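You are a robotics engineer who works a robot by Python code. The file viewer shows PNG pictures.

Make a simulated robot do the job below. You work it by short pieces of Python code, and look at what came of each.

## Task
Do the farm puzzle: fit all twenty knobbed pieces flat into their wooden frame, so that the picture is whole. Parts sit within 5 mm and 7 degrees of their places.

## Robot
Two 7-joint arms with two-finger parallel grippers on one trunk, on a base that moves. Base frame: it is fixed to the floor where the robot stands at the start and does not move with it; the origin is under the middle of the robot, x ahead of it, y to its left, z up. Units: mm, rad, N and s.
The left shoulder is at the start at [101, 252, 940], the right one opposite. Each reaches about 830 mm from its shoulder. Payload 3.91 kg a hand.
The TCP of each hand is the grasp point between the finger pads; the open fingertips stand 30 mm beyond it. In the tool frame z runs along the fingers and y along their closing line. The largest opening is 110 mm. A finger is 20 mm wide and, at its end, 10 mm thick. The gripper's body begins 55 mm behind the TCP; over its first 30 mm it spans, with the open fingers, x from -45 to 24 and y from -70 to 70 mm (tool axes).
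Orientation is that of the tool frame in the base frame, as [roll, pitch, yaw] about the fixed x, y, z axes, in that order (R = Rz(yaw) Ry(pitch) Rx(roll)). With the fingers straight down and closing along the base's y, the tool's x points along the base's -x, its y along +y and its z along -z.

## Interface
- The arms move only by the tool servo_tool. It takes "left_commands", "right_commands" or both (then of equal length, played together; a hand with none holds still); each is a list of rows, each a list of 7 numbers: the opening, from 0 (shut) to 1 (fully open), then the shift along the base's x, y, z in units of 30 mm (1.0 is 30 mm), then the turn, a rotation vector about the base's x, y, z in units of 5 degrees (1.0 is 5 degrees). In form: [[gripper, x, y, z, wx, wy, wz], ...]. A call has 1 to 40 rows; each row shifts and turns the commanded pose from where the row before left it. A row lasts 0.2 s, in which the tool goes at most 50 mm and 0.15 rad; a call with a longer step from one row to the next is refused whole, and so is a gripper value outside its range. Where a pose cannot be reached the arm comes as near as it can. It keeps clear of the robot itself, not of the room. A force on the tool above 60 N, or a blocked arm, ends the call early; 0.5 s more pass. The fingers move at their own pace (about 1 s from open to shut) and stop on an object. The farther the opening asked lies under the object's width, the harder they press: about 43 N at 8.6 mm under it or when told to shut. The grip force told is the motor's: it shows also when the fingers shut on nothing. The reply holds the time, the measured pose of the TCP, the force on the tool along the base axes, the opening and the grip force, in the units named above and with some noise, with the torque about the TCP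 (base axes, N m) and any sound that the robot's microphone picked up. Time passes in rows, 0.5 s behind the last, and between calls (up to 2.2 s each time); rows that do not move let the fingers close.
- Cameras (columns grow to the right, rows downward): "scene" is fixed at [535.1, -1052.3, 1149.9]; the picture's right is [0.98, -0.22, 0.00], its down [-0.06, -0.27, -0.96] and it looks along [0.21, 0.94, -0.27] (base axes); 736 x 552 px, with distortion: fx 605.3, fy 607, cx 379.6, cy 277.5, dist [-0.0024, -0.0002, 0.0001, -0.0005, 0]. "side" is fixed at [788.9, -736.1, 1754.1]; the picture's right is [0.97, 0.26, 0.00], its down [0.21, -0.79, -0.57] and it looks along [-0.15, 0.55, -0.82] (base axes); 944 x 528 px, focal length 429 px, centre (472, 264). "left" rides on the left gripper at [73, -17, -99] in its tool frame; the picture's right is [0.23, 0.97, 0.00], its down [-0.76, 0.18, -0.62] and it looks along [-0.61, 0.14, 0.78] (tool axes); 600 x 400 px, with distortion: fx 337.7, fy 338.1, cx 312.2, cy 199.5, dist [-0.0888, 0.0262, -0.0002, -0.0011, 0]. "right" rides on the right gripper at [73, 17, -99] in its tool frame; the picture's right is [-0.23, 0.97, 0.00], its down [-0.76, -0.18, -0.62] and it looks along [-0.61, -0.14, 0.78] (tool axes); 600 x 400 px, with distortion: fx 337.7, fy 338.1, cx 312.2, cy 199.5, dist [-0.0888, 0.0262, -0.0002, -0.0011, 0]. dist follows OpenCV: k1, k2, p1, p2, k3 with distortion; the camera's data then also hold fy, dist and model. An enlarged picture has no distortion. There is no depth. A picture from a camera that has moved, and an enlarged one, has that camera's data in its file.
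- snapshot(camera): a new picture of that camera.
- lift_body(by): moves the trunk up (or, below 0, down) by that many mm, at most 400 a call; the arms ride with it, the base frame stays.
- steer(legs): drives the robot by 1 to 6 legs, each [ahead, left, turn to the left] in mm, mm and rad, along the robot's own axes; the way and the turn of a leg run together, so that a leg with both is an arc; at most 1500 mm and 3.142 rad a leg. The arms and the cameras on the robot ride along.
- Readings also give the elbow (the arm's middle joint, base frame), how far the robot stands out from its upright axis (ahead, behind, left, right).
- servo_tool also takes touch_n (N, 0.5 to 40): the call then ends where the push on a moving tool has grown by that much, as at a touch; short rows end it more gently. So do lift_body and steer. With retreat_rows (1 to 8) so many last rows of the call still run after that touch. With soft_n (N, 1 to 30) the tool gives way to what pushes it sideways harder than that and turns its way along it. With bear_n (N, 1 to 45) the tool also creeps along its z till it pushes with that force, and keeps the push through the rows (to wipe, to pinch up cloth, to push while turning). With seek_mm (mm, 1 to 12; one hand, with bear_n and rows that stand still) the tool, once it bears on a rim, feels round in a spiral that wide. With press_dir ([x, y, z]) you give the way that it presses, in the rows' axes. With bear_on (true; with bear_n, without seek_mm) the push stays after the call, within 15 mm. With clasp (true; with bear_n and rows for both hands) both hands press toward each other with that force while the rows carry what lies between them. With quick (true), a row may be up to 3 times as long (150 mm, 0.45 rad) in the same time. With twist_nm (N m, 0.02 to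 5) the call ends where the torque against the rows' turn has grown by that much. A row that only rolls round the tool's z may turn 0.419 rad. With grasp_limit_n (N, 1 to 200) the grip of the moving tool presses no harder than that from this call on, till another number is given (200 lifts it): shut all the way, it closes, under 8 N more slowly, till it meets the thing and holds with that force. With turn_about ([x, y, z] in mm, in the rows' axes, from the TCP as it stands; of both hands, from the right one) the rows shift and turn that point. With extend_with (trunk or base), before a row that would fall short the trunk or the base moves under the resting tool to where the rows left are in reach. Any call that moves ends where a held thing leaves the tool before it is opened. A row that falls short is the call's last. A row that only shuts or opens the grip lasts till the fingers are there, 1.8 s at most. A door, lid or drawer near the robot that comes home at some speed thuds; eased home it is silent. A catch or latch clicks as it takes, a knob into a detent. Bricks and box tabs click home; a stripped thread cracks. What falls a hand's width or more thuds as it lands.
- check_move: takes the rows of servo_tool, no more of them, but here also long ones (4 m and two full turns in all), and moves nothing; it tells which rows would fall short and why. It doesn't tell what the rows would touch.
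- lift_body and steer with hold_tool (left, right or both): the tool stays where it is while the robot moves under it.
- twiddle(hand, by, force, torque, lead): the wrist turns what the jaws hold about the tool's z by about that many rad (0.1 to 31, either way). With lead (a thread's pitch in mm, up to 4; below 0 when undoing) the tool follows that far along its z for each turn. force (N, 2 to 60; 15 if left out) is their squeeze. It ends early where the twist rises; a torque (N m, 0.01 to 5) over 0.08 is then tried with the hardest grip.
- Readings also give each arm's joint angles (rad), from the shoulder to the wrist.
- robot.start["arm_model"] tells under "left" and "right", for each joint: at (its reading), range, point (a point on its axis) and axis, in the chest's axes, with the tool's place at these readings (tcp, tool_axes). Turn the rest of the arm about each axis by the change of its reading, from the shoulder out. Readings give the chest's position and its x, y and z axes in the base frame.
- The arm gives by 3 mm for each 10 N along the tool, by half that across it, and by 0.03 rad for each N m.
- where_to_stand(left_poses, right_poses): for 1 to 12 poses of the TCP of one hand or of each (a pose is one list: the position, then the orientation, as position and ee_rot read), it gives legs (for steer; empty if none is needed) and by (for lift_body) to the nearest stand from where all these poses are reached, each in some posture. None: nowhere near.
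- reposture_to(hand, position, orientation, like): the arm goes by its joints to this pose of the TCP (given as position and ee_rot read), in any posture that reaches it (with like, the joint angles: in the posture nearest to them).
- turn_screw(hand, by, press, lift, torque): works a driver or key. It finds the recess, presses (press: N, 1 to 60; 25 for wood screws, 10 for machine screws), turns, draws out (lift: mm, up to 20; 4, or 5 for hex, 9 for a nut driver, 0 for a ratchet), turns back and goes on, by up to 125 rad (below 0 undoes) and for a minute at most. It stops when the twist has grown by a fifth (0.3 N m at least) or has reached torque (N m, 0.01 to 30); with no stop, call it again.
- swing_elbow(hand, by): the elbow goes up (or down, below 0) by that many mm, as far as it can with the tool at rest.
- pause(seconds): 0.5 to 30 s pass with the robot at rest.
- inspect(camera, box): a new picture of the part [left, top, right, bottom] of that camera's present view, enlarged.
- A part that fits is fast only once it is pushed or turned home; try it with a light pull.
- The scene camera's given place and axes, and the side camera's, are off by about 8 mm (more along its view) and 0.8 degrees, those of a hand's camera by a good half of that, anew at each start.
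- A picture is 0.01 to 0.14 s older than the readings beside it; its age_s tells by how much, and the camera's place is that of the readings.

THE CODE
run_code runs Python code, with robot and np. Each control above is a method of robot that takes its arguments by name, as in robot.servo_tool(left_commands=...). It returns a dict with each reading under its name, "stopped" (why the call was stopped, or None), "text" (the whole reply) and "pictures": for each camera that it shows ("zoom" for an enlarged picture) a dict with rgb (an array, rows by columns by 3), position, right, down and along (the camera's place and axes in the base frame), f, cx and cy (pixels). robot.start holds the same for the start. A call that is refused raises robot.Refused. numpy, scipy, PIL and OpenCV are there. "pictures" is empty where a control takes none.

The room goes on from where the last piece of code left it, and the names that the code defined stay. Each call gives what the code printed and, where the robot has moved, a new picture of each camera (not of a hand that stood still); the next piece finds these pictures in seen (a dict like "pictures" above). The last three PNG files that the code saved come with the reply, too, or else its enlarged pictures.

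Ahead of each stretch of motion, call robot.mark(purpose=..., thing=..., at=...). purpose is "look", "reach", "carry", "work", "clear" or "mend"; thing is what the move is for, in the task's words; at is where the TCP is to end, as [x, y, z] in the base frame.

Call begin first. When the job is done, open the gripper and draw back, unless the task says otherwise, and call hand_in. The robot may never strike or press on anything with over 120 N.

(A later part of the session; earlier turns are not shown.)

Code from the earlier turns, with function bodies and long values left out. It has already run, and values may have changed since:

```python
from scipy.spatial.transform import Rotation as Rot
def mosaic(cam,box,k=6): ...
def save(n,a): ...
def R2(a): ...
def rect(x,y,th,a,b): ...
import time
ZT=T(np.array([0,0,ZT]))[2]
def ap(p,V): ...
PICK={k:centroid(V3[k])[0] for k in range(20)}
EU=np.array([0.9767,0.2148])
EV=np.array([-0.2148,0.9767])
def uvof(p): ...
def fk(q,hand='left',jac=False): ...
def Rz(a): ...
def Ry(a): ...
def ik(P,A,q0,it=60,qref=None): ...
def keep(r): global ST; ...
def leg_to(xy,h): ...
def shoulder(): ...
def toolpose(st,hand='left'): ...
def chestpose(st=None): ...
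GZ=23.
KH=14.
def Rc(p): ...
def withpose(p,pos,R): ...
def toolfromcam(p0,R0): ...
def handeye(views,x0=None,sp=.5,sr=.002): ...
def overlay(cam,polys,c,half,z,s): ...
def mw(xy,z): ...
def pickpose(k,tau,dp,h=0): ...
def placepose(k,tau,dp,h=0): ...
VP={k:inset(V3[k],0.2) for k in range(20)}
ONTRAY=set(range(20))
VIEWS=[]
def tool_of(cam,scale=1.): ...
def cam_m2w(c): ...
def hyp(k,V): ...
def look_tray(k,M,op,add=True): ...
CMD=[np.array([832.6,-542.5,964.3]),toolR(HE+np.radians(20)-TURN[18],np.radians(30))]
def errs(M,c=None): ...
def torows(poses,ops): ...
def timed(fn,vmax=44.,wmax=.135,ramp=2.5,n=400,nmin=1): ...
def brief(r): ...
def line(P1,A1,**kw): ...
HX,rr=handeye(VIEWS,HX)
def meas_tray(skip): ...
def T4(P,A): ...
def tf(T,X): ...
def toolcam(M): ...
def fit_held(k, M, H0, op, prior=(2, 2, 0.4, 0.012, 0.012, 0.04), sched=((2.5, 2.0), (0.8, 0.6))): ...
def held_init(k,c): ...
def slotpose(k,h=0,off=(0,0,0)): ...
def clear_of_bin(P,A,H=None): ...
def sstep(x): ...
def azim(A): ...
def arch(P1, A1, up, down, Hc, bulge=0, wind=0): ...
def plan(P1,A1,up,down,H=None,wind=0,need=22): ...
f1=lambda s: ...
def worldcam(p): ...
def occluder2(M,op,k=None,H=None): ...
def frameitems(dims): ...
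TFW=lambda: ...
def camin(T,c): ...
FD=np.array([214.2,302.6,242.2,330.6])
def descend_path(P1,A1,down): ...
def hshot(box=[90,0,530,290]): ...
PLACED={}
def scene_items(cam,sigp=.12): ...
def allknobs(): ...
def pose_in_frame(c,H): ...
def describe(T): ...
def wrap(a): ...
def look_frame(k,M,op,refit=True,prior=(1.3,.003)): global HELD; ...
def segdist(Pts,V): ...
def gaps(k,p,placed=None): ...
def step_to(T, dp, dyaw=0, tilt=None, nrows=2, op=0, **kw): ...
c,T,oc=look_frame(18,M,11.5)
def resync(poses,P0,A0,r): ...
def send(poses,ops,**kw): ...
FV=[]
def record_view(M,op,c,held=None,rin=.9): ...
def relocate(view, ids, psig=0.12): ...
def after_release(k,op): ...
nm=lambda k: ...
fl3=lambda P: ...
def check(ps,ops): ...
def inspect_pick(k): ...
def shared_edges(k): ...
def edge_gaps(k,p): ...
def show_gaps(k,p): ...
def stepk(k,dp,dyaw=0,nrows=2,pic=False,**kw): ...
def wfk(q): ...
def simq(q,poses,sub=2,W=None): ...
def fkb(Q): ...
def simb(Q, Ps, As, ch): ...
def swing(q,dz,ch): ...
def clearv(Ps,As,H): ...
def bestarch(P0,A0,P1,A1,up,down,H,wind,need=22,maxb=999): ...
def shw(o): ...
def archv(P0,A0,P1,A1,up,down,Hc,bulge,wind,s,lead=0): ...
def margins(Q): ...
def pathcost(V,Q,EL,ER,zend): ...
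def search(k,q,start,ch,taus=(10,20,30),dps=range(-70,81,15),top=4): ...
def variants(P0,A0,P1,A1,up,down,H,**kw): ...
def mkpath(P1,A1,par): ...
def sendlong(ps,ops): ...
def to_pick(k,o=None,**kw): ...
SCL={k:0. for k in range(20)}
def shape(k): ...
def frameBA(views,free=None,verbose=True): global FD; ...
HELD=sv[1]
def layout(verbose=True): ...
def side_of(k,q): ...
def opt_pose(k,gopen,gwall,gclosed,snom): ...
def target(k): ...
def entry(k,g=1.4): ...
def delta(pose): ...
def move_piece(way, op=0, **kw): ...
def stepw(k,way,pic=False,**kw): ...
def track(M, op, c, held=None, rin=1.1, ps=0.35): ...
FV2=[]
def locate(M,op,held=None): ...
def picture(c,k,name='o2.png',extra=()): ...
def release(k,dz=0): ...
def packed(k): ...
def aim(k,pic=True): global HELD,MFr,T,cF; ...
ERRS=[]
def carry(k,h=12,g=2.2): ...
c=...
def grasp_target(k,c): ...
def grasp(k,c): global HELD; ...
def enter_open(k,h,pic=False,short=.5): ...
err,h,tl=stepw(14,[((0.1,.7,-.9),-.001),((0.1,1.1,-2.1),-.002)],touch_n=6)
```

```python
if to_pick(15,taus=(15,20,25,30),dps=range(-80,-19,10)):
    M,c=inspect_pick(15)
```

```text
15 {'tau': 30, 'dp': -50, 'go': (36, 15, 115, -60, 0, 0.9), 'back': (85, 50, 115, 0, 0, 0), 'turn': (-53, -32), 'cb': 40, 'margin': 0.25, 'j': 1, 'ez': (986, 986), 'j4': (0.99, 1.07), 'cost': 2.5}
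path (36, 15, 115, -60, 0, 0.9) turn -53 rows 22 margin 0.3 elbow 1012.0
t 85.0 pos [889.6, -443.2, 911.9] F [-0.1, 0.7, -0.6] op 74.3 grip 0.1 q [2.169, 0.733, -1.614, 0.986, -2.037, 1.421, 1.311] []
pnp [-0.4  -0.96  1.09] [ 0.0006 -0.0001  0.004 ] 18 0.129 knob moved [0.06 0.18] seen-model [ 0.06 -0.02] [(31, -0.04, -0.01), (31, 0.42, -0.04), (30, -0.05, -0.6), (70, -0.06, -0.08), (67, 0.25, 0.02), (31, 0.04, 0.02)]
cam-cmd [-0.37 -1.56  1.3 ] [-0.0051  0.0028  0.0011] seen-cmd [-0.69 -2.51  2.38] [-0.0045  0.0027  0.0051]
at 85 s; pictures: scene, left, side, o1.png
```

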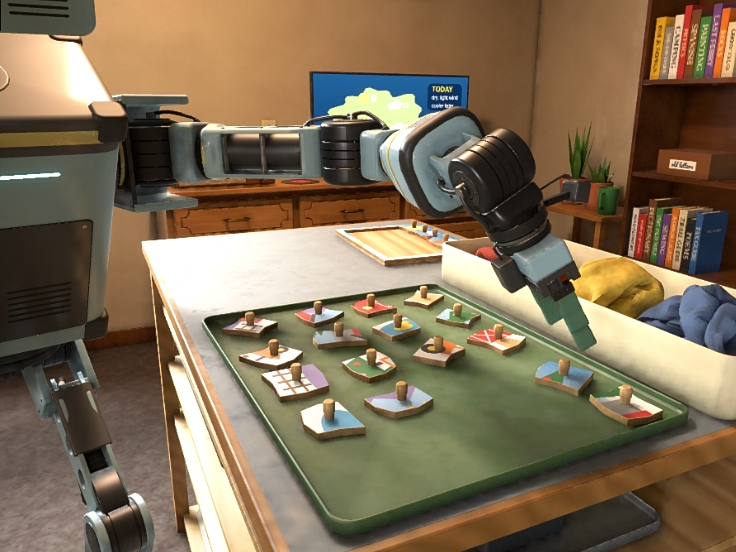

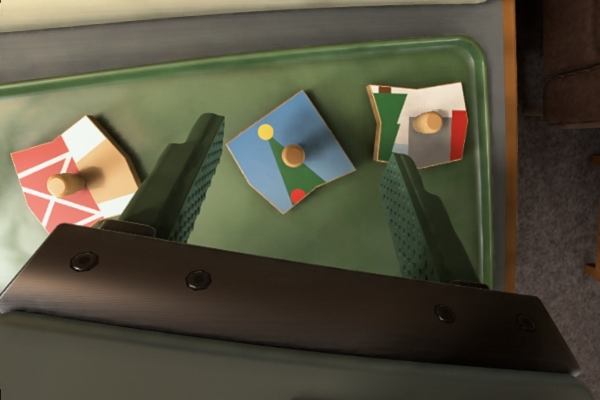

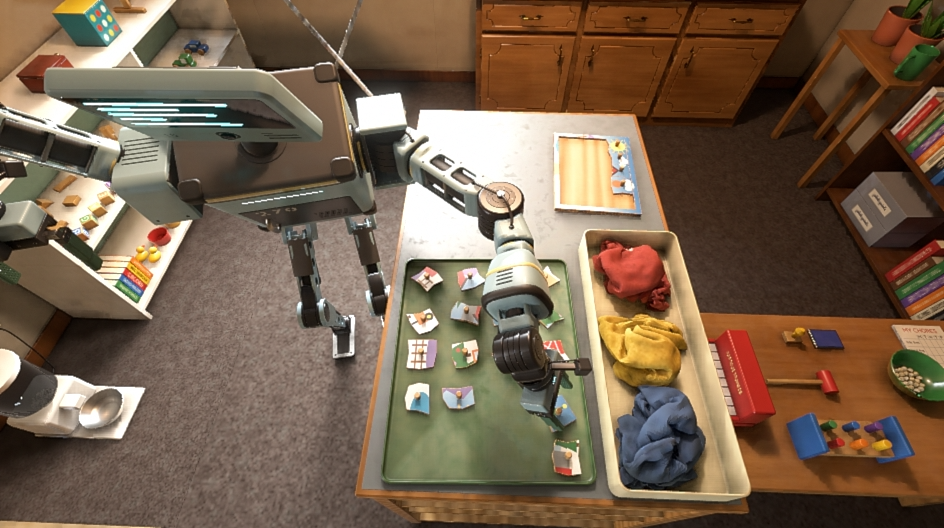

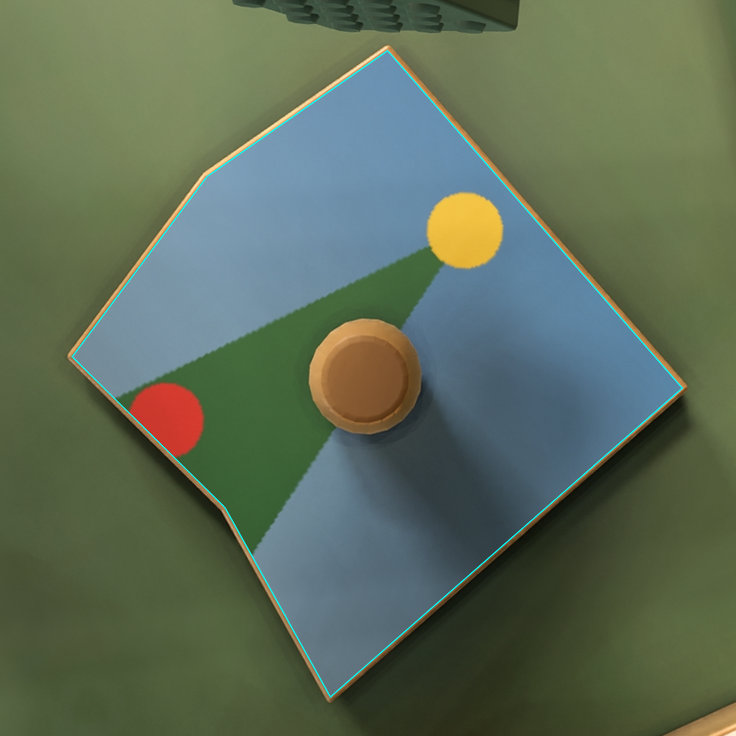

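```python
SROT,SSC=HX[11],HX[12]
def shape(k): return (VP[k]-PICK[k])@R2(SROT).T*(1+SSC)*(1+SCL[k])
HXn,rr=handeye(VIEWS,HX);print((HXn-HX).round(4))
HX=HXn.copy()
ZB=np.array([-.25,-.25,-.7])
if grasp(15,c):
    layout()
    if carry(15,g=1.8): err,h,tl=aim(15);print('final',show_gaps(15,target(15)),'entry',show_gaps(15,entry(15,1.6)))
```

```text
mount [ 3.97  0.84 -3.31] [-0.0026  0.0017 -0.0046] world [-9.75  0.68  4.64] [-0.0001 -0.0005  0.0045 -0.0049] cost 18.0 sd [0.3074 0.225  0.4862 0.0009 0.0011 0.0014 0.4013 0.3339 0.6379 0.0007 0.0006 0.0011 0.0008]
[ 0.0699  0.0305 -0.1235  0.0007 -0.0001 -0.001  -0.0719  0.5107 -0.4621  0.      0.0004  0.0006  0.0005]
t 87.1 pos [888.7, -440.8, 865.9] F [-0.4, -0.5, 0.6] op 11.3 grip 43.2 q [2.087, 0.747, -1.623, 1.009, -2.063, 1.346, 1.354] []
held d [ 2.07 -0.14  0.92] [ 0.001  -0.0003  0.0082] edges [1, 2, 3, 4, 5] res 0.013 0.02 sd [0.029 0.031 0.111 0.003 0.003 0.001]
knob in tool [ 2.26 -0.03 23.24]
layout W,H,inset [212.089 299.781   1.064] bias -0.036 rms 0.73
path (85, 42, 140, 0, 0, 0) turn -33 rows 25 margin 0.24 elbow 984.0
t 92.7 pos [992.7, 209.6, 880.7] F [-0.6, 0.2, -0.6] op 11.3 grip 42.5 q [2.63, 2.11, -1.646, 1.087, -1.665, 1.34, -0.614] []
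held d [ 0.03 -0.02  0.05] [ 0.0006 -0.0005  0.    ] edges [1, 2, 3, 4, 5] res 0.017 0.03 sd [0.03  0.031 0.09  0.003 0.003 0.001]
tracked {} of [16, 14] res 0.01 0.02
to target [ 3.42 -1.64] -0.24 h 12.18 tilt [-0.0005  0.0024] gaps {'far': 3.45, 'right': 2.64, 14: 0.47} act-cmd [-1.47  1.24  0.83] 0.23
final [(14, [2.82, 2.83]), ('right', [1.14, 1.24]), ('far', [0.15, 0.11]), (14, [2.7, 2.66])] entry [(14, [1.86, 1.87]), ('right', [1.8, 1.91]), ('far', [1.62, 1.59]), (14, [2.2, 2.16])]
at 93 s; pictures: scene, left, side, o2.png
```

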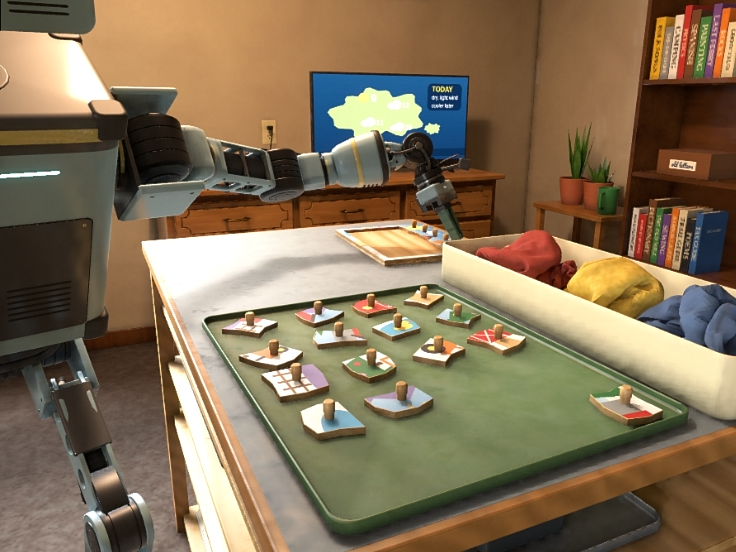

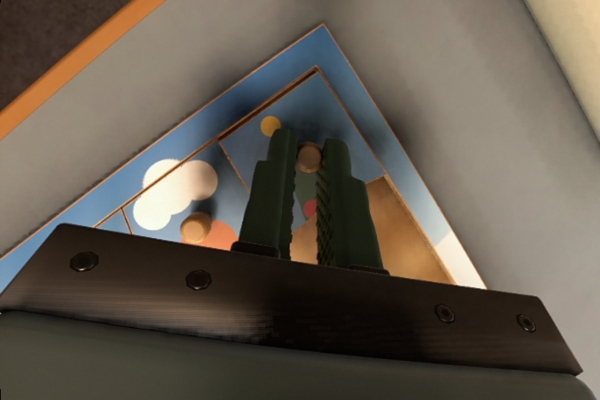

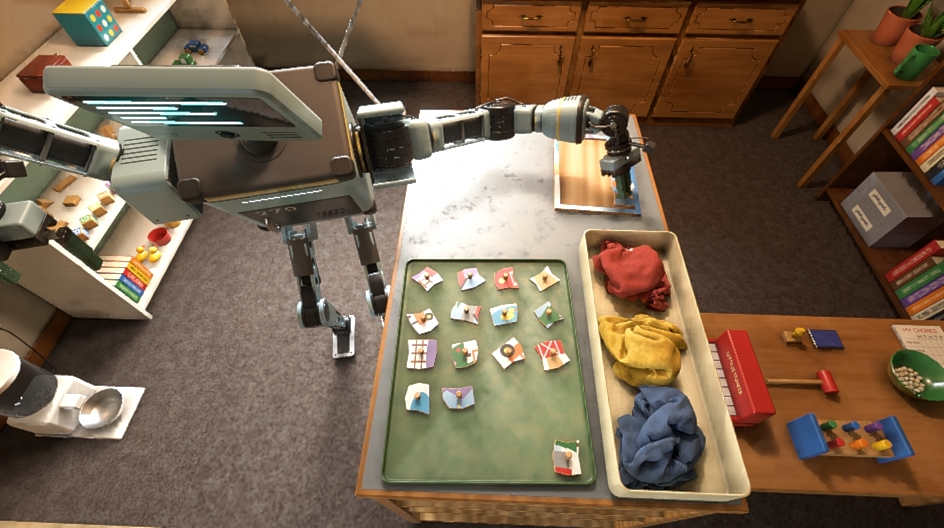

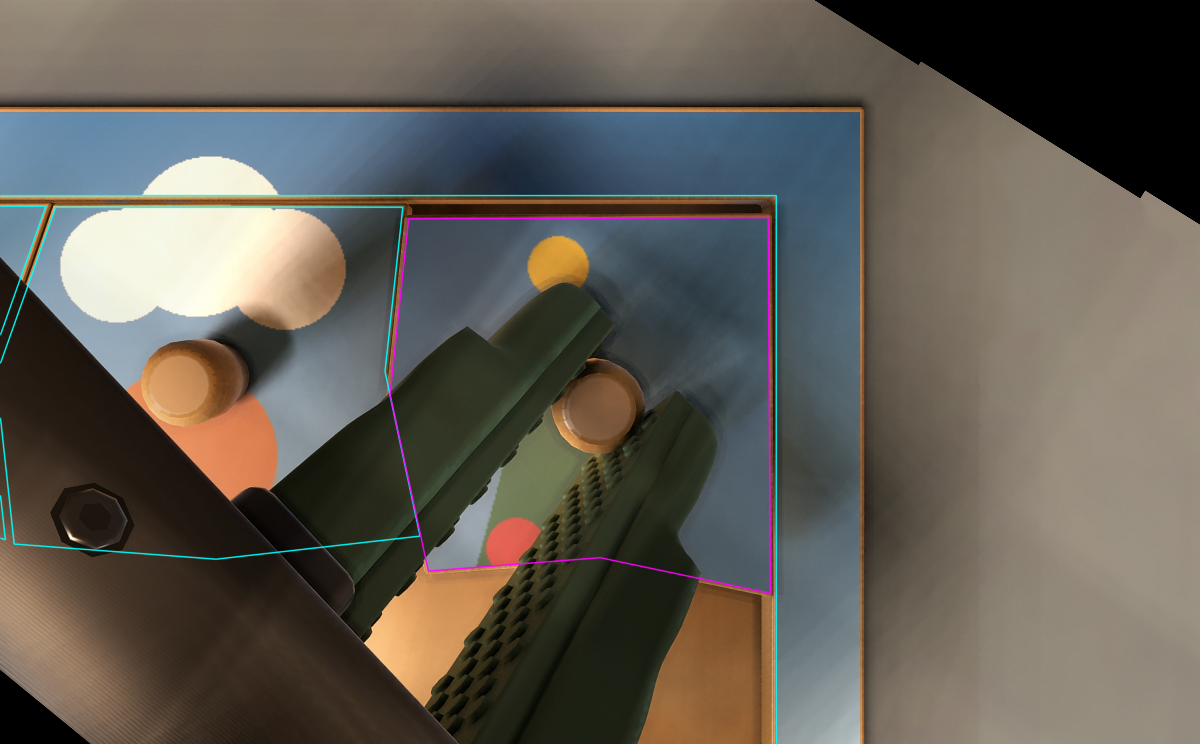

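```python
err,h,tl=stepw(15,[((.3,-.3,-1.3),-.001),((.5,-.45,-2.6),-.002)])
```

```text
t 93.5 pos [992.5, 208.6, 876.8] F [0.5, 0.1, 0.0] op 11.3 grip 43.1 q [2.634, 2.11, -1.655, 1.086, -1.663, 1.333, -0.614] []
held d [-0.   -0.    0.02] [ 0.0006 -0.0003  0.    ] edges [1, 2, 3, 4, 5] res 0.015 0.04 sd [0.03  0.031 0.09  0.003 0.003 0.001]
tracked {} of [16, 14] res 0.012 0.06
to target [ 2.83 -0.48] -0.21 h 9.81 tilt [-0.0008  0.0036] gaps {'far': 2.88, 'right': 1.5, 14: 1.64} act-cmd [-1.38  0.54  1.04] 0.31
cmd [ 0.5  -0.45 -2.6 ] -0.11 act [ 0.59 -1.15 -2.37] -0.03
at 94 s; pictures: scene, side, 1589_zoom.png, 1590_zoom.png, 1591_zoom.png
```

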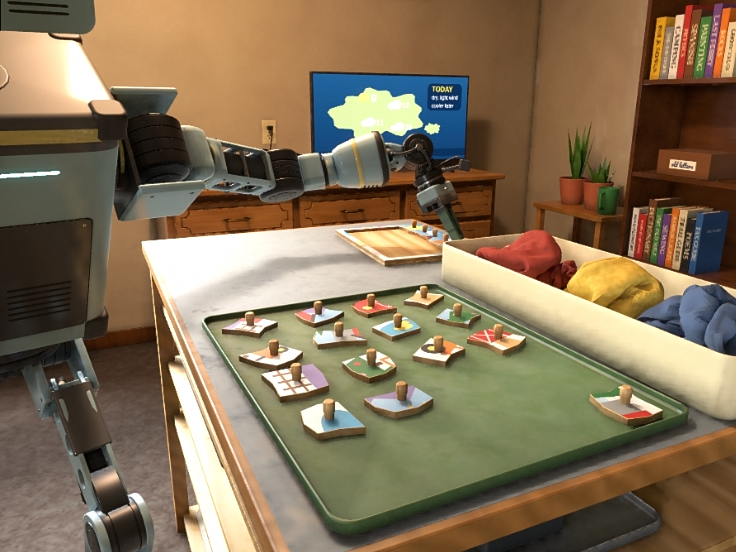

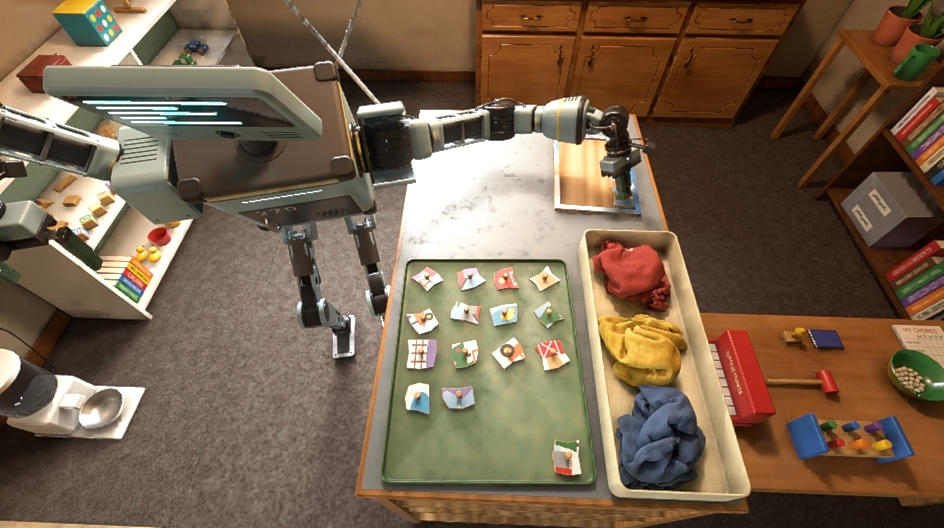

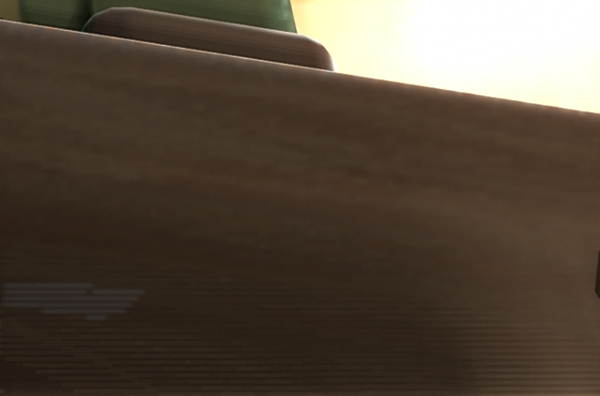

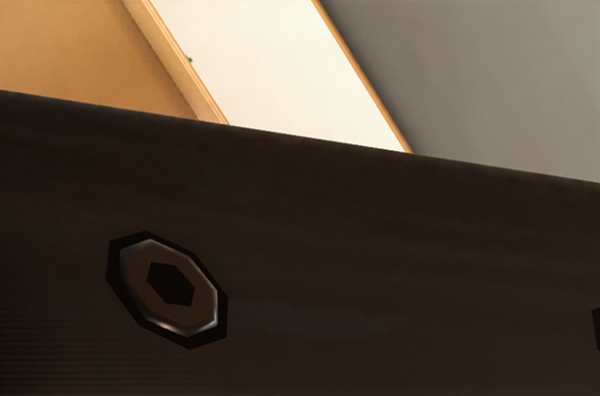

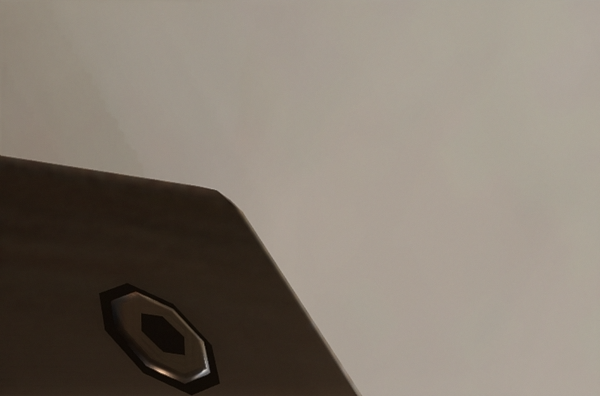

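```python
def finish(k,over=(0,0),tol=.45):
    # last correction while setting down; then let go
    p,_=describe(T);h=p[2];d=delta(target(k));d[:2]+=over
    d[:2]=np.where(np.abs(d[:2])<.2,0,d[:2]*.8)
    if h>.9 or np.abs(d[:2]).max()>tol:
        out=stepw(k,[((d[0]*.7,d[1]*.7,-(h-.3)*.45),d[2]*.7),((d[0],d[1],-(h+.05)),d[2])],touch_n=6);h=out[1]
    if h>1.6: print('NOT DOWN');return None
    return release(k,-(h-.1) if h>.95 and ST['left_ft_force'][2]<1.5 else 0)
err,h,tl=stepw(15,[((.3,0,-2.5),-.001),((.6,0,-4.5),-.002),((1.5,.2,-6.5),-.003),((2.1,.4,-7.8),-.003)],touch_n=5)
if h<4: cw=finish(15,over=(0,.8))
```

```text
t 94.6 pos [996.8, 210.2, 870.2] F [-0.6, -0.2, 0.1] op 11.3 grip 43.3 q [2.642, 2.101, -1.677, 1.054, -1.651, 1.319, -0.644] []
held d [ 0.   -0.01  0.01] [ 0.0004 -0.0002  0.0001] edges [1, 2, 3, 4, 5] res 0.015 0.04 sd [0.03  0.031 0.09  0.003 0.003 0.001]
tracked {} of [14] res 0.013 0.03
to target [ 0.18 -1.42] 0.3 h 3.0 tilt [-0.0019  0.0026] gaps {'far': 0.15, 'right': 2.52, 14: 1.16} act-cmd [-0.82  1.08  2.02] -0.02
cmd [ 2.1  0.4 -7.8] -0.17 act [ 2.65  0.93 -6.81] -0.5
t 95.3 pos [996.7, 207.7, 867.7] F [-1.6, -0.5, 0.8] op 11.3 grip 43.2 q [2.646, 2.1, -1.688, 1.052, -1.649, 1.312, -0.642] []
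held d [-0.01 -0.01  0.  ] [ 0.0003 -0.      0.0009] edges [1, 2, 3, 4, 5] res 0.014 0.04 sd [0.03  0.031 0.09  0.003 0.003 0.001]
tracked {} of [14] res 0.012 0.02
to target [ 0.13 -0.78] 0.17 h 0.71 tilt [-0.0006  0.001 ] gaps {'far': 0.15, 'right': 1.94, 14: 1.79} act-cmd [-0.76  0.94  2.78] -0.24
cmd [ 0.   -0.5  -3.05] 0.3 act [ 0.05 -0.64 -2.29] 0.12
t 95.8 pos [998.1, 207.6, 867.2] F [0.8, -0.2, -0.8] op 26.2 grip 0.0 q [2.646, 2.103, -1.691, 1.059, -1.651, 1.306, -0.635] []
tracked {15: ([0.08, -0.3], 0.22)} of [14, 15] res 0.017 0.06
released 15 off nominal [0.18 1.21] 0.06 [(14, [2.18, 2.19]), ('right', [1.6, 1.74]), ('far', [0.17, 0.18]), (14, [2.09, 2.05])]
at 96 s; pictures: scene, left, side, o3.png
```

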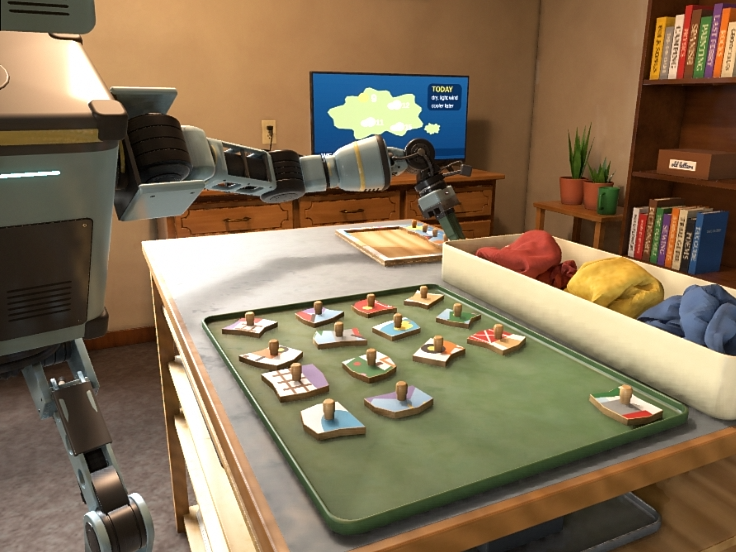

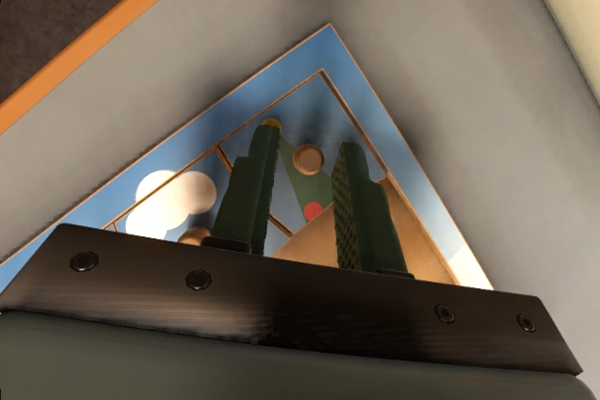

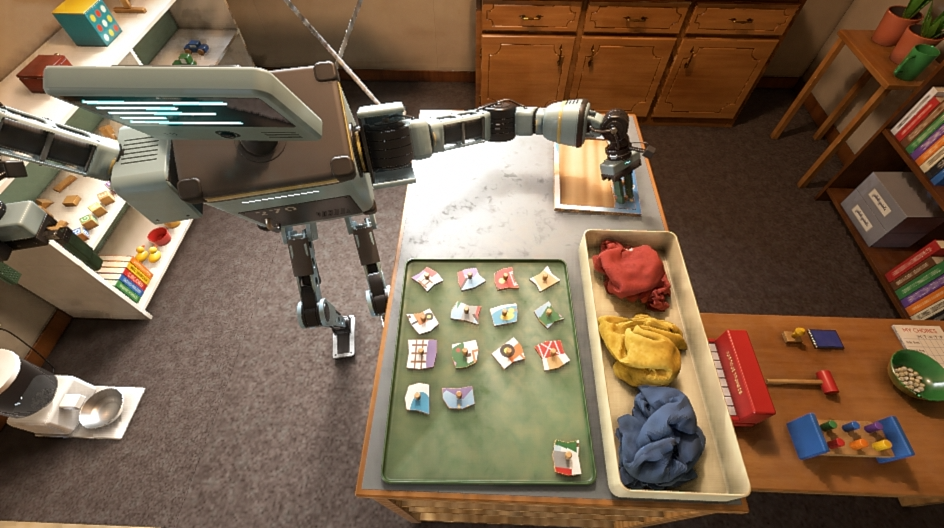

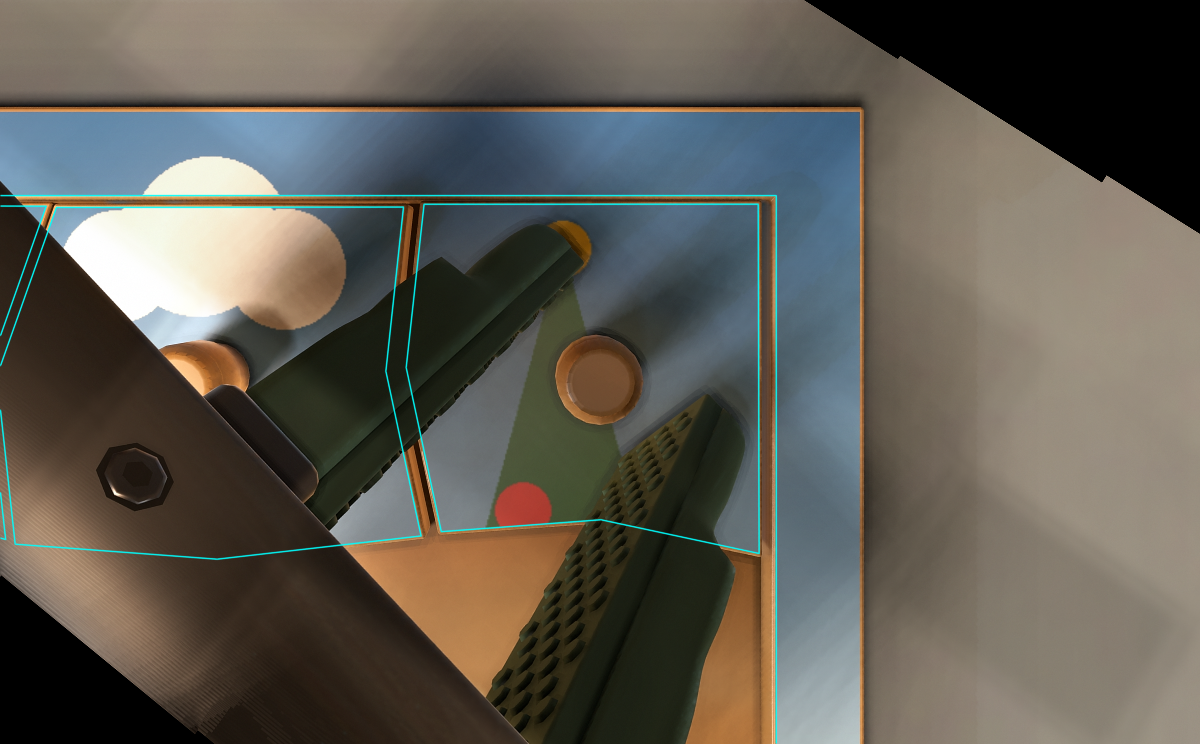

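```python
ch0=chestpose();t0=time.time();print(uvof(shoulder()))
def chs(ds): return (ch0[0]+np.r_[EV*ds,0],ch0[1])
def startat(ch,k,q0):
    P,A=placepose(k,25,10);q,e,_=ik(ch[1].T@(P-ch[0]),ch[1].T@A,np.array(q0));z=(ch[1]@fk(q,jac=True)[3][3]+ch[0])[2];return swing(q,1020-z,ch),(P,A)
for ds in(0,90,-120):
    ch=chs(ds);q,start=startat(ch,2,ST['left_joint angles']);print('stand',ds,q.round(2))
    for k in([13,1,2,5,7,8,0,11,19,9,6,12,3,4,10] if ds==0 else [13,1,2,5,8,0,4,6] if ds>0 else [7,11,19,9,3]):
        if time.time()-t0>100: break
        o=search(k,q,start,ch,taus=(0,15,30),dps=range(-80,81,20),top=1)
        print(k,shw(o[0]) if o else None)
print(time.time()-t0)
```

```text
[ -2.21979668 -78.51184884]
stand 0 [ 2.35  2.33 -1.63  1.42 -1.99  1.29  0.61]
13 {'tau': 30, 'dp': -20, 'go': (36, 15, 40, 0, 0, 0), 'back': (45, 50, 115, -60, 0, -0.9), 'turn': (-107, 77), 'cb': 193, 'margin': 0.21, 'j': 2, 'ez': (989, 989), 'j4': (1.73, 0.91), 'cost': 2.58}
1 None
2 {'tau': 30, 'dp': 60, 'go': (36, 15, 90, -120, 0, 0), 'back': (45, 50, 115, -60, 0, 0), 'turn': (-111, 161), 'cb': 86, 'margin': 0.24, 'j': 2, 'ez': (1027, 1050), 'j4': (2.26, 1.32), 'cost': 2.37}
5 {'tau': 30, 'dp': -20, 'go': (36, 15, 40, -60, 0, 0), 'back': (45, 50, 65, 0, 0, 0), 'turn': (-129, 99), 'cb': 160, 'margin': 0.19, 'j': 2, 'ez': (995, 995), 'j4': (2.24, 1.51), 'cost': 2.09}
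7 {'tau': 30, 'dp': 60, 'go': (36, 15, 90, 0, 0, 0), 'back': (45, 50, 90, 40, 0, -0.9), 'turn': (-88, 138), 'cb': 17, 'margin': 0.22, 'j': 6, 'ez': (1027, 1068), 'j4': (1.9, 1.41), 'cost': 2.73}
8 {'tau': 15, 'dp': -40, 'go': (36, 15, 65, -60, 0, 0.9), 'back': (45, 50, 90, -120, 0, 0), 'turn': (-44, -6), 'cb': 308, 'margin': 0.2, 'j': 6, 'ez': (1017, 1017), 'j4': (2.0, 0.89), 'cost': 3.07}
0 {'tau': 15, 'dp': -20, 'go': (36, 15, 15, -60, -1, -0.9), 'back': (45, 50, 65, -120, 1, 0.9), 'turn': (-250, 220), 'cb': 275, 'margin': 0.13, 'j': 4, 'ez': (999, 999), 'j4': (2.38, 1.27), 'cost': 5.54}
11 {'tau': 0, 'dp': 80, 'go': (36, 15, 90, 0, 0, -0.9), 'back': (85, 50, 65, 40, 1, 0.9), 'turn': (-180, 250), 'cb': 29, 'margin': 0.04, 'j': 6, 'ez': (1027, 1041), 'j4': (1.15, 1.18), 'cost': 7.72}
19 None
9 {'tau': 30, 'dp': 20, 'go': (36, 15, 90, -120, 0, 0), 'back': (45, 50, 65, 0, 0, 0), 'turn': (-153, 163), 'cb': 141, 'margin': 0.24, 'j': 2, 'ez': (1027, 1047), 'j4': (1.77, 1.87), 'cost': 2.37}
6 {'tau': 30, 'dp': 80, 'go': (36, 15, 90, -120, -1, 0), 'back': (45, 50, 115, -120, 1, 0), 'turn': (-182, 252), 'cb': 64, 'margin': 0.12, 'j': 2, 'ez': (1027, 1032), 'j4': (1.58, 1.48), 'cost': 4.14}
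12 {'tau': 0, 'dp': 20, 'go': (36, 15, 90, -60, 0, 0), 'back': (45, 50, 15, -60, 0, 0), 'turn': (-161, 171), 'cb': 289, 'margin': 0.14, 'j': 2, 'ez': (1027, 1064), 'j4': (1.37, 1.31), 'cost': 3.77}
3 {'tau': 0, 'dp': 60, 'go': (36, 15, 40, 40, -1, 0), 'back': (45, 50, 15, 40, 1, 0), 'turn': (-183, 233), 'cb': 32, 'margin': 0.16, 'j': 2, 'ez': (1027, 1053), 'j4': (1.82, 1.47), 'cost': 4.16}
4 {'tau': 0, 'dp': 20, 'go': (36, 15, 90, -120, 0, 0), 'back': (45, 50, 15, -60, 0, 0), 'turn': (-134, 144), 'cb': 284, 'margin': 0.2, 'j': 6, 'ez': (1027, 1068), 'j4': (2.17, 1.56), 'cost': 3.03}
10 {'tau': 30, 'dp': 20, 'go': (36, 15, 65, 0, 0, 0), 'back': (45, 50, 65, 0, 0, -0.9), 'turn': (-37, 47), 'cb': 134, 'margin': 0.17, 'j': 2, 'ez': (1027, 1032), 'j4': (1.9, 2.08), 'cost': 1.93}
stand 90 [ 2.39  2.21 -1.69  1.53 -2.05  1.36  0.83]
13 {'tau': 30, 'dp': 40, 'go': (36, 15, 15, 40, 0, -0.9), 'back': (45, 50, 65, 0, 0, -0.9), 'turn': (-47, 77), 'cb': 236, 'margin': 0.2, 'j': 6, 'ez': (988, 988), 'j4': (1.23, 1.36), 'cost': 2.49}
1 {'tau': 15, 'dp': 20, 'go': (36, 15, 40, -60, 0, 0), 'back': (45, 50, 65, -60, 0, -0.9), 'turn': (-55, 65), 'cb': 211, 'margin': 0.19, 'j': 4, 'ez': (1015, 1015), 'j4': (2.32, 1.24), 'cost': 2.23}
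2 {'tau': 30, 'dp': 60, 'go': (36, 15, 15, 0, 0, 0), 'back': (45, 50, 40, 0, 0, 0), 'turn': (-111, 161), 'cb': 86, 'margin': 0.19, 'j': 6, 'ez': (1022, 1036), 'j4': (2.11, 1.36), 'cost': 2.32}
5 {'tau': 30, 'dp': 20, 'go': (36, 15, 40, -60, 0, 0), 'back': (45, 50, 65, 0, 0, 0), 'turn': (-89, 99), 'cb': 202, 'margin': 0.21, 'j': 4, 'ez': (1023, 1023), 'j4': (2.18, 1.63), 'cost': 1.77}
8 {'tau': 15, 'dp': -20, 'go': (36, 15, 15, 0, 0, 0), 'back': (45, 50, 15, -60, 0, 0), 'turn': (-24, -6), 'cb': 313, 'margin': 0.18, 'j': 2, 'ez': (1000, 1000), 'j4': (1.53, 1.32), 'cost': 2.8}
0 {'tau': 30, 'dp': 40, 'go': (36, 15, 65, -120, -1, 0), 'back': (45, 50, 65, -120, 1, 0), 'turn': (-190, 220), 'cb': 239, 'margin': 0.23, 'j': 2, 'ez': (1018, 1018), 'j4': (2.1, 1.72), 'cost': 3.08}
4 {'tau': 30, 'dp': 20, 'go': (36, 15, 15, -60, 0, 0), 'back': (45, 50, 15, -60, 0, 0), 'turn': (-134, 144), 'cb': 251, 'margin': 0.18, 'j': 4, 'ez': (1006, 1006), 'j4': (2.08, 2.06), 'cost': 2.22}
6 {'tau': 15, 'dp': -80, 'go': (36, 15, 15, 40, 0, 0), 'back': (45, 50, 15, 0, 0, 0.9), 'turn': (18, -108), 'cb': 142, 'margin': 0.13, 'j': 6, 'ez': (1000, 1000), 'j4': (1.58, 1.27), 'cost': 4.07}
stand -120 [ 2.35  2.38 -1.55  1.12 -1.9   1.24  0.24]
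7 {'tau': 30, 'dp': 80, 'go': (36, 15, 115, -60, 0, -0.9), 'back': (85, 50, 140, 40, 0, -0.9), 'turn': (-68, 138), 'cb': 25, 'margin': 0.19, 'j': 2, 'ez': (1028, 1068), 'j4': (2.19, 1.18), 'cost': 2.62}
11 {'tau': 0, 'dp': 80, 'go': (36, 15, 90, 0, 0, 0), 'back': (85, 50, 65, 40, 1, 0), 'turn': (-180, 250), 'cb': 29, 'margin': 0.08, 'j': 6, 'ez': (1028, 1054), 'j4': (1.6, 0.78), 'cost': 6.58}
19 None
9 {'tau': 30, 'dp': 40, 'go': (36, 15, 90, -120, 0, 0), 'back': (45, 50, 115, -60, 0, 0), 'turn': (-133, 163), 'cb': 156, 'margin': 0.16, 'j': 2, 'ez': (1023, 1023), 'j4': (2.26, 1.73), 'cost': 2.7}
3 {'tau': 0, 'dp': 20, 'go': (36, 15, 115, -120, -1, -0.9), 'back': (45, 50, 140, 0, 1, 0.9), 'turn': (-223, 233), 'cb': 23, 'margin': 0.08, 'j': 6, 'ez': (1028, 1064), 'j4': (2.01, 1.15), 'cost': 8.54}
77.83052778244019
at 96 s; pictures: none, as the robot has not moved
```

```python
def chest_at(ds,dz):
    x,y,hd=ST['robot x, y, heading'];lean=.558-.00096*dz;R=Rz(hd)@Ry(lean)
    return np.r_[np.array([x,y])+EV*ds+R2(hd)@[61.5-.2*dz,-1],1078+.96*dz],R
def runseq(ch,seq,q,start,**kw):
    tot=0
    for k in seq:
        o=search(k,q,start,ch,top=1,**kw)
        print(k,shw(o[0]) if o else None)
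        if o: q=o[0]['q'];start=o[0]['end'];tot+=o[0]['cost']
    print('total',round(tot,1));return q,start
t0=time.time()
ch=chest_at(80,110);P_,A_=placepose(15,30,-50);q,e,_=ik(ch[1].T@(P_-ch[0]),ch[1].T@A_,np.array(ST['left_joint angles']));print(q.round(2),(ch[1]@fk(q,jac=True)[3][3]+ch[0]).round())
runseq(ch,[13,1,2,5,7,8,0,11,9,6,12,3,4,10],q,(P_,A_),taus=(0,15,30),dps=range(-80,81,20));print(time.time()-t0)
```

```text
[ 2.19  1.84 -2.18  1.01 -1.05  0.71 -0.6 ] [ 638.  304. 1147.]
13 {'tau': 30, 'dp': 0, 'go': (36, 15, 90, 40, 0, 0), 'back': (45, 50, 115, -60, 0, 0.9), 'turn': (-27, 77), 'cb': 211, 'margin': 0.23, 'j': 2, 'ez': (1094, 1127), 'j4': (1.21, 1.24), 'cost': 2.3}
1 {'tau': 30, 'dp': -40, 'go': (36, 15, 15, -60, 0, 0), 'back': (45, 50, 65, -60, 0, 0.9), 'turn': (-105, 65), 'cb': 170, 'margin': 0.21, 'j': 2, 'ez': (1091, 1091), 'j4': (2.2, 1.1), 'cost': 2.09}
2 {'tau': 30, 'dp': 20, 'go': (36, 15, 15, 0, 0, 0), 'back': (45, 50, 115, -60, 0, 0), 'turn': (-101, 161), 'cb': 57, 'margin': 0.23, 'j': 2, 'ez': (1075, 1075), 'j4': (1.67, 1.46), 'cost': 2.13}
5 {'tau': 30, 'dp': 20, 'go': (36, 15, 40, -60, 0, 0), 'back': (45, 50, 65, 0, 0, 0), 'turn': (-99, 99), 'cb': 202, 'margin': 0.23, 'j': 4, 'ez': (1068, 1068), 'j4': (2.04, 1.49), 'cost': 1.86}
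7 {'tau': 30, 'dp': 80, 'go': (36, 15, 115, -60, 0, 0), 'back': (85, 50, 140, -60, 0, 0.9), 'turn': (-78, 138), 'cb': 25, 'margin': 0.13, 'j': 3, 'ez': (1071, 1166), 'j4': (1.6, 0.9), 'cost': 3.71}
8 {'tau': 15, 'dp': 20, 'go': (36, 15, 40, 40, 0, 0.9), 'back': (45, 50, 15, -60, 0, 0), 'turn': (-54, -6), 'cb': 326, 'margin': 0.14, 'j': 3, 'ez': (1061, 1061), 'j4': (1.19, 1.3), 'cost': 3.08}
0 {'tau': 15, 'dp': 60, 'go': (36, 15, 15, -120, 0, 0), 'back': (45, 50, 15, -60, 1, 0), 'turn': (-180, 220), 'cb': 273, 'margin': 0.2, 'j': 2, 'ez': (1042, 1042), 'j4': (2.15, 1.34), 'cost': 3.75}
11 None
9 {'tau': 30, 'dp': 40, 'go': (36, 15, 90, -120, -1, 0), 'back': (45, 50, 15, 40, 0, -0.9), 'turn': (-183, 163), 'cb': 156, 'margin': 0.2, 'j': 3, 'ez': (1047, 1088), 'j4': (1.44, 1.62), 'cost': 2.91}
6 {'tau': 0, 'dp': -60, 'go': (36, 15, 115, -120, 0, 0), 'back': (45, 50, 15, 0, 0, 0), 'turn': (8, -108), 'cb': 110, 'margin': 0.18, 'j': 2, 'ez': (1080, 1084), 'j4': (1.44, 1.28), 'cost': 3.19}
12 {'tau': 30, 'dp': 60, 'go': (36, 15, 65, -120, 0, -0.9), 'back': (45, 50, 15, -60, 0, 0), 'turn': (-51, 171), 'cb': 263, 'margin': 0.17, 'j': 2, 'ez': (1046, 1046), 'j4': (1.2, 1.72), 'cost': 2.89}
3 {'tau': 0, 'dp': 60, 'go': (36, 15, 115, -120, -1, 0), 'back': (45, 50, 15, 40, 1, 0), 'turn': (-233, 233), 'cb': 32, 'margin': 0.18, 'j': 2, 'ez': (1051, 1095), 'j4': (1.47, 1.5), 'cost': 4.59}
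4 {'tau': 30, 'dp': 20, 'go': (36, 15, 15, -60, -1, 0), 'back': (45, 50, 90, -120, 0, 0), 'turn': (-184, 144), 'cb': 251, 'margin': 0.25, 'j': 2, 'ez': (1073, 1073), 'j4': (1.94, 1.94), 'cost': 2.52}
10 {'tau': 30, 'dp': 0, 'go': (36, 15, 90, -60, 0, 0), 'back': (45, 50, 65, 0, 0, -0.9), 'turn': (-67, 47), 'cb': 124, 'margin': 0.25, 'j': 2, 'ez': (1069, 1069), 'j4': (1.47, 1.98), 'cost': 1.75}
total 36.8
50.37802982330322
at 96 s; pictures: none, as the robot has not moved
```

```python
def sync():
    P,A=toolpose(ST);p=robot.snapshot(camera='left')['pictures']['left'];P2,A2=toolfromcam(p['position'],Rc(p))
    CMD[0]=.65*P+.35*P2;CMD[1]=(Rot.from_matrix([A,A2]).mean()).as_matrix()
def drive(ds,out=2):
    x,y,hd=ST['robot x, y, heading'];lg=leg_to(np.array([x,y])+EV*ds-EU*out,hd)
    r=keep(robot.steer(legs=[lg]));brief(r);print('axis',uvof(np.array(r['robot x, y, heading'])).round(),r['robot x, y, heading'],'shoulder',uvof(shoulder()).round(),r['stopped']);sync();return r
robot.mark(purpose='clear',thing=nm(15),at=fl3(CMD[0]+[0,0,110]))
C0=CMD[0].copy();r=keep(robot.lift_body(by=110));brief(r);print(r['chest position'],r['chest axes'],r['left_elbow'],r['stopped'],C0)
robot.mark(purpose='reach',thing=nm(13),at=fl3(pickpose(13,30,0)[0]))
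r=drive(80)
```

```text
t 97.7 pos [996.7, 207.6, 974.8] F [0.2, 0.2, 0.5] op 26.2 grip 0.0 q [1.55, 2.004, -1.665, 1.051, -0.799, 0.855, -0.77] []
[158.9, -67.1, 1188.7] [[0.4157, -0.8276, -0.3771], [0.8936, 0.4489, 0.0], [0.1693, -0.337, 0.9262]] [622.7, 263.0, 1223.1] None [997.26093052 208.180039   864.53990069]
t 99.4 pos [976.8, 285.9, 974.9] F [0.0, 0.0, -0.1] op 26.2 grip 0.0 q [1.553, 2.005, -1.667, 1.052, -0.801, 0.857, -0.77] []
axis [-268.   14.] [122.8, 41.1, -1.103] shoulder [-10.  24.] None
at 99 s; pictures: scene, right, left, side
```

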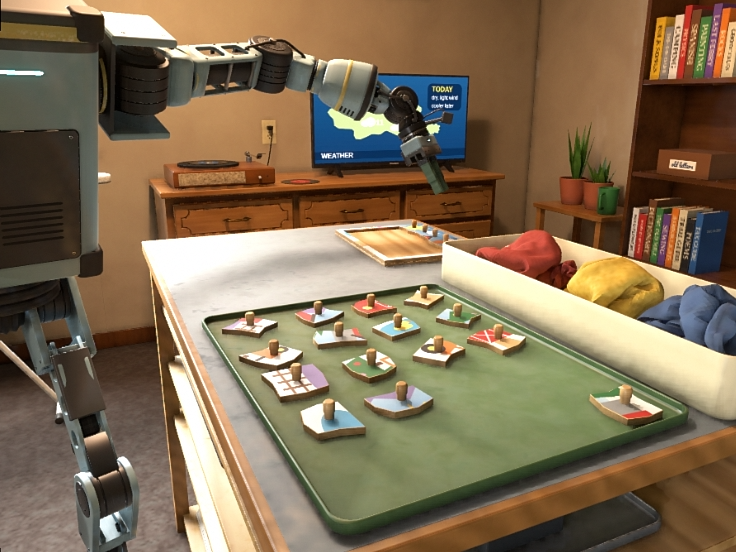

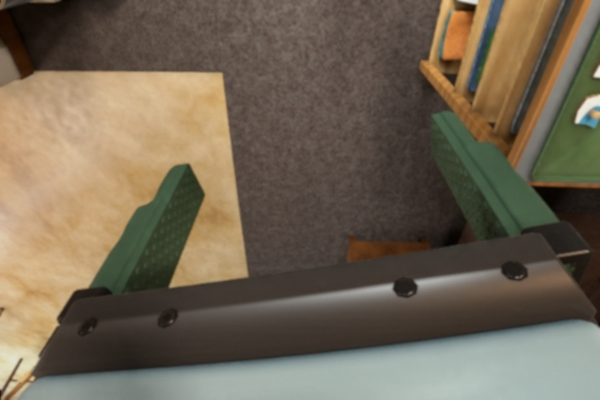

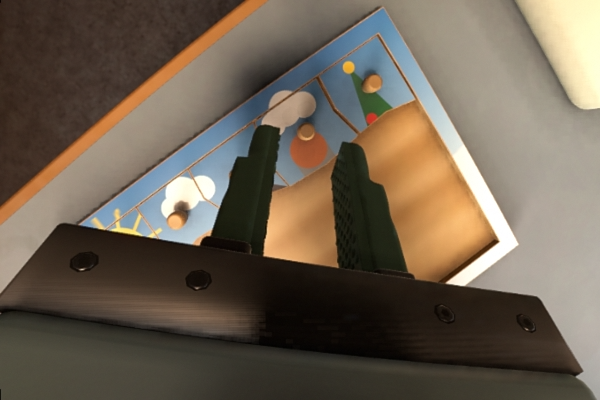

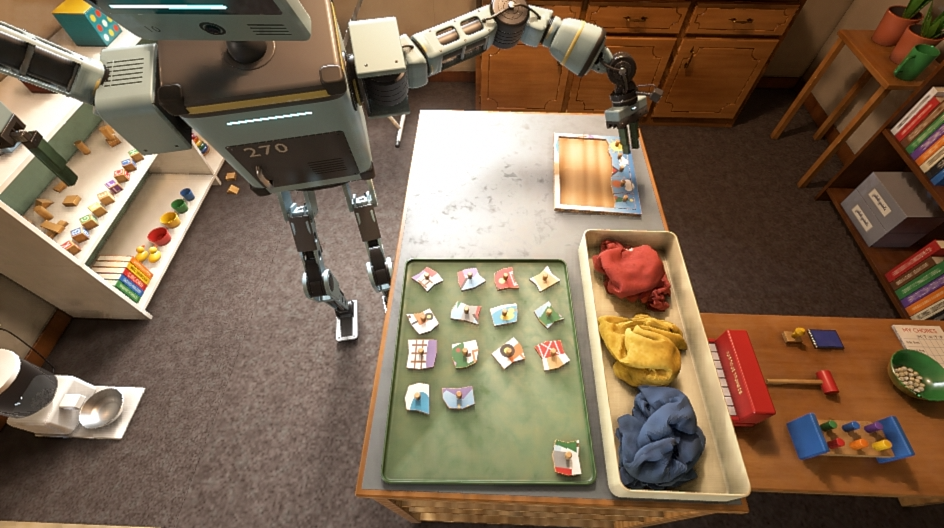

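```python
M=mosaic('left',[50,0,560,300]);c,v=locate(M,ST['left_opening']);print((c['position']-v['p0']).round(2))
v2=dict(FV2[-2]);x=frameBA([FV[0],FV2[-1],FV2[-2]])
print({k:show_gaps(k,PLACED[k]) for k in PLACED});layout()
save('o2.png',np.rot90(overlay(withpose(M,v['cam']['position'],Rc(v['cam'])),[(ap(PLACED[q],shape(q)),0,(0,255,255)) for q in PLACED]+[(rect(0,0,0,*FD[:2]),0,(0,255,255))],(0,0),(125,170),0,4)))
def pathcost(V,Q,EL,ER,zend):
    mg=margins(Q);zend=zend+50
    return (np.maximum(0,.2-mg)**2).sum(1)*120+np.array([v['rows'] for v in V])*.05+np.maximum(0,1000-EL[:,:,2].min(1))*.03+np.abs(EL[:,-1,2]-zend)*.002+np.maximum(0,.9-Q[:,-1,3])*2+(ER.max(1)>.03)*50,mg
if to_pick(13): M,c=inspect_pick(13)
```

```text
tracked {18: ([-0.02, 0.3], 0.04), 17: ([-0.11, -0.19], 0.03)} of [18, 17, 16, 14, 15] res 0.041 0.48
[-0.08  1.39 -1.13]
frame [212.96 300.59] border 13.933 sd [0.22  0.447 0.017] scales % {18: np.float64(-0.0), 17: np.float64(0.06), 16: np.float64(0.37), 14: np.float64(-0.22), 15: np.float64(-0.07)} view res [0.02, 0.026, 0.017]
mean cam offset [-0.2  0.9 -1.1] [-0.0022 -0.0028  0.0002]
{18: [(17, [0.15, 0.22]), ('far', [0.25, 0.29]), ('left', [0.05, 0.05]), (17, [0.25, 0.22])], 17: [(16, [0.11, 0.11]), ('far', [0.45, 0.55]), (18, [0.22, 0.15]), (18, [0.22, 0.25]), (16, [0.14, 0.08])], 16: [(17, [0.08, 0.14]), (14, [-0.2, -0.03]), (14, [0.11, 0.28]), ('far', [0.38, 0.53]), (17, [0.11, 0.11])], 14: [(15, [2.13, 2.14]), (15, [2.01, 2.07]), ('far', [0.64, 0.7]), (16, [0.28, 0.11]), (16, [-0.04, -0.2])], 15: [(14, [2.14, 2.13]), ('right', [1.61, 1.71]), ('far', [0.18, 0.16]), (14, [2.07, 2.01])]}
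layout W,H,inset [211.852 299.316   1.025] bias -0.031 rms 0.72
13 {'tau': 30, 'dp': -25, 'go': (36, 15, 40, -60, 0, 0.9), 'back': (45, 50, 65, 0, 0, 0), 'turn': (-51, 77), 'cb': 186, 'margin': 0.24, 'j': 2, 'ez': (1054, 1168), 'j4': (1.07, 1.06), 'cost': 2.5}
path (36, 15, 40, -60, 0, 0.9) turn -51 rows 22 margin 0.52 elbow 1074.0
t 104.2 pos [692.4, -449.9, 911.4] F [-0.2, 0.0, -0.1] op 73.2 grip 0.0 q [1.536, 0.634, -1.119, 1.138, -1.941, 1.075, -0.035] []
pnp [-0.01  0.17 -0.83] [ 0.0022 -0.0005 -0.0036] 14 0.14 knob moved [-0.19  0.11] seen-model [ 0.06 -0.1 ] [(37, 0.12, 0.05), (24, 0.23, 0.01), (26, -0.17, 0.19), (29, -0.11, 0.05), (31, 0.01, 0.14), (43, -0.01, 0.23), (34, 0.04, 0.13)]
cam-cmd [-1.51 -1.33  0.87] [ 0.0001 -0.0038  0.0001] seen-cmd [-1.4  -0.81  0.07] [ 0.0023 -0.0043 -0.0035]
at 104 s; pictures: scene, left, side, o2.png, o1.png
```

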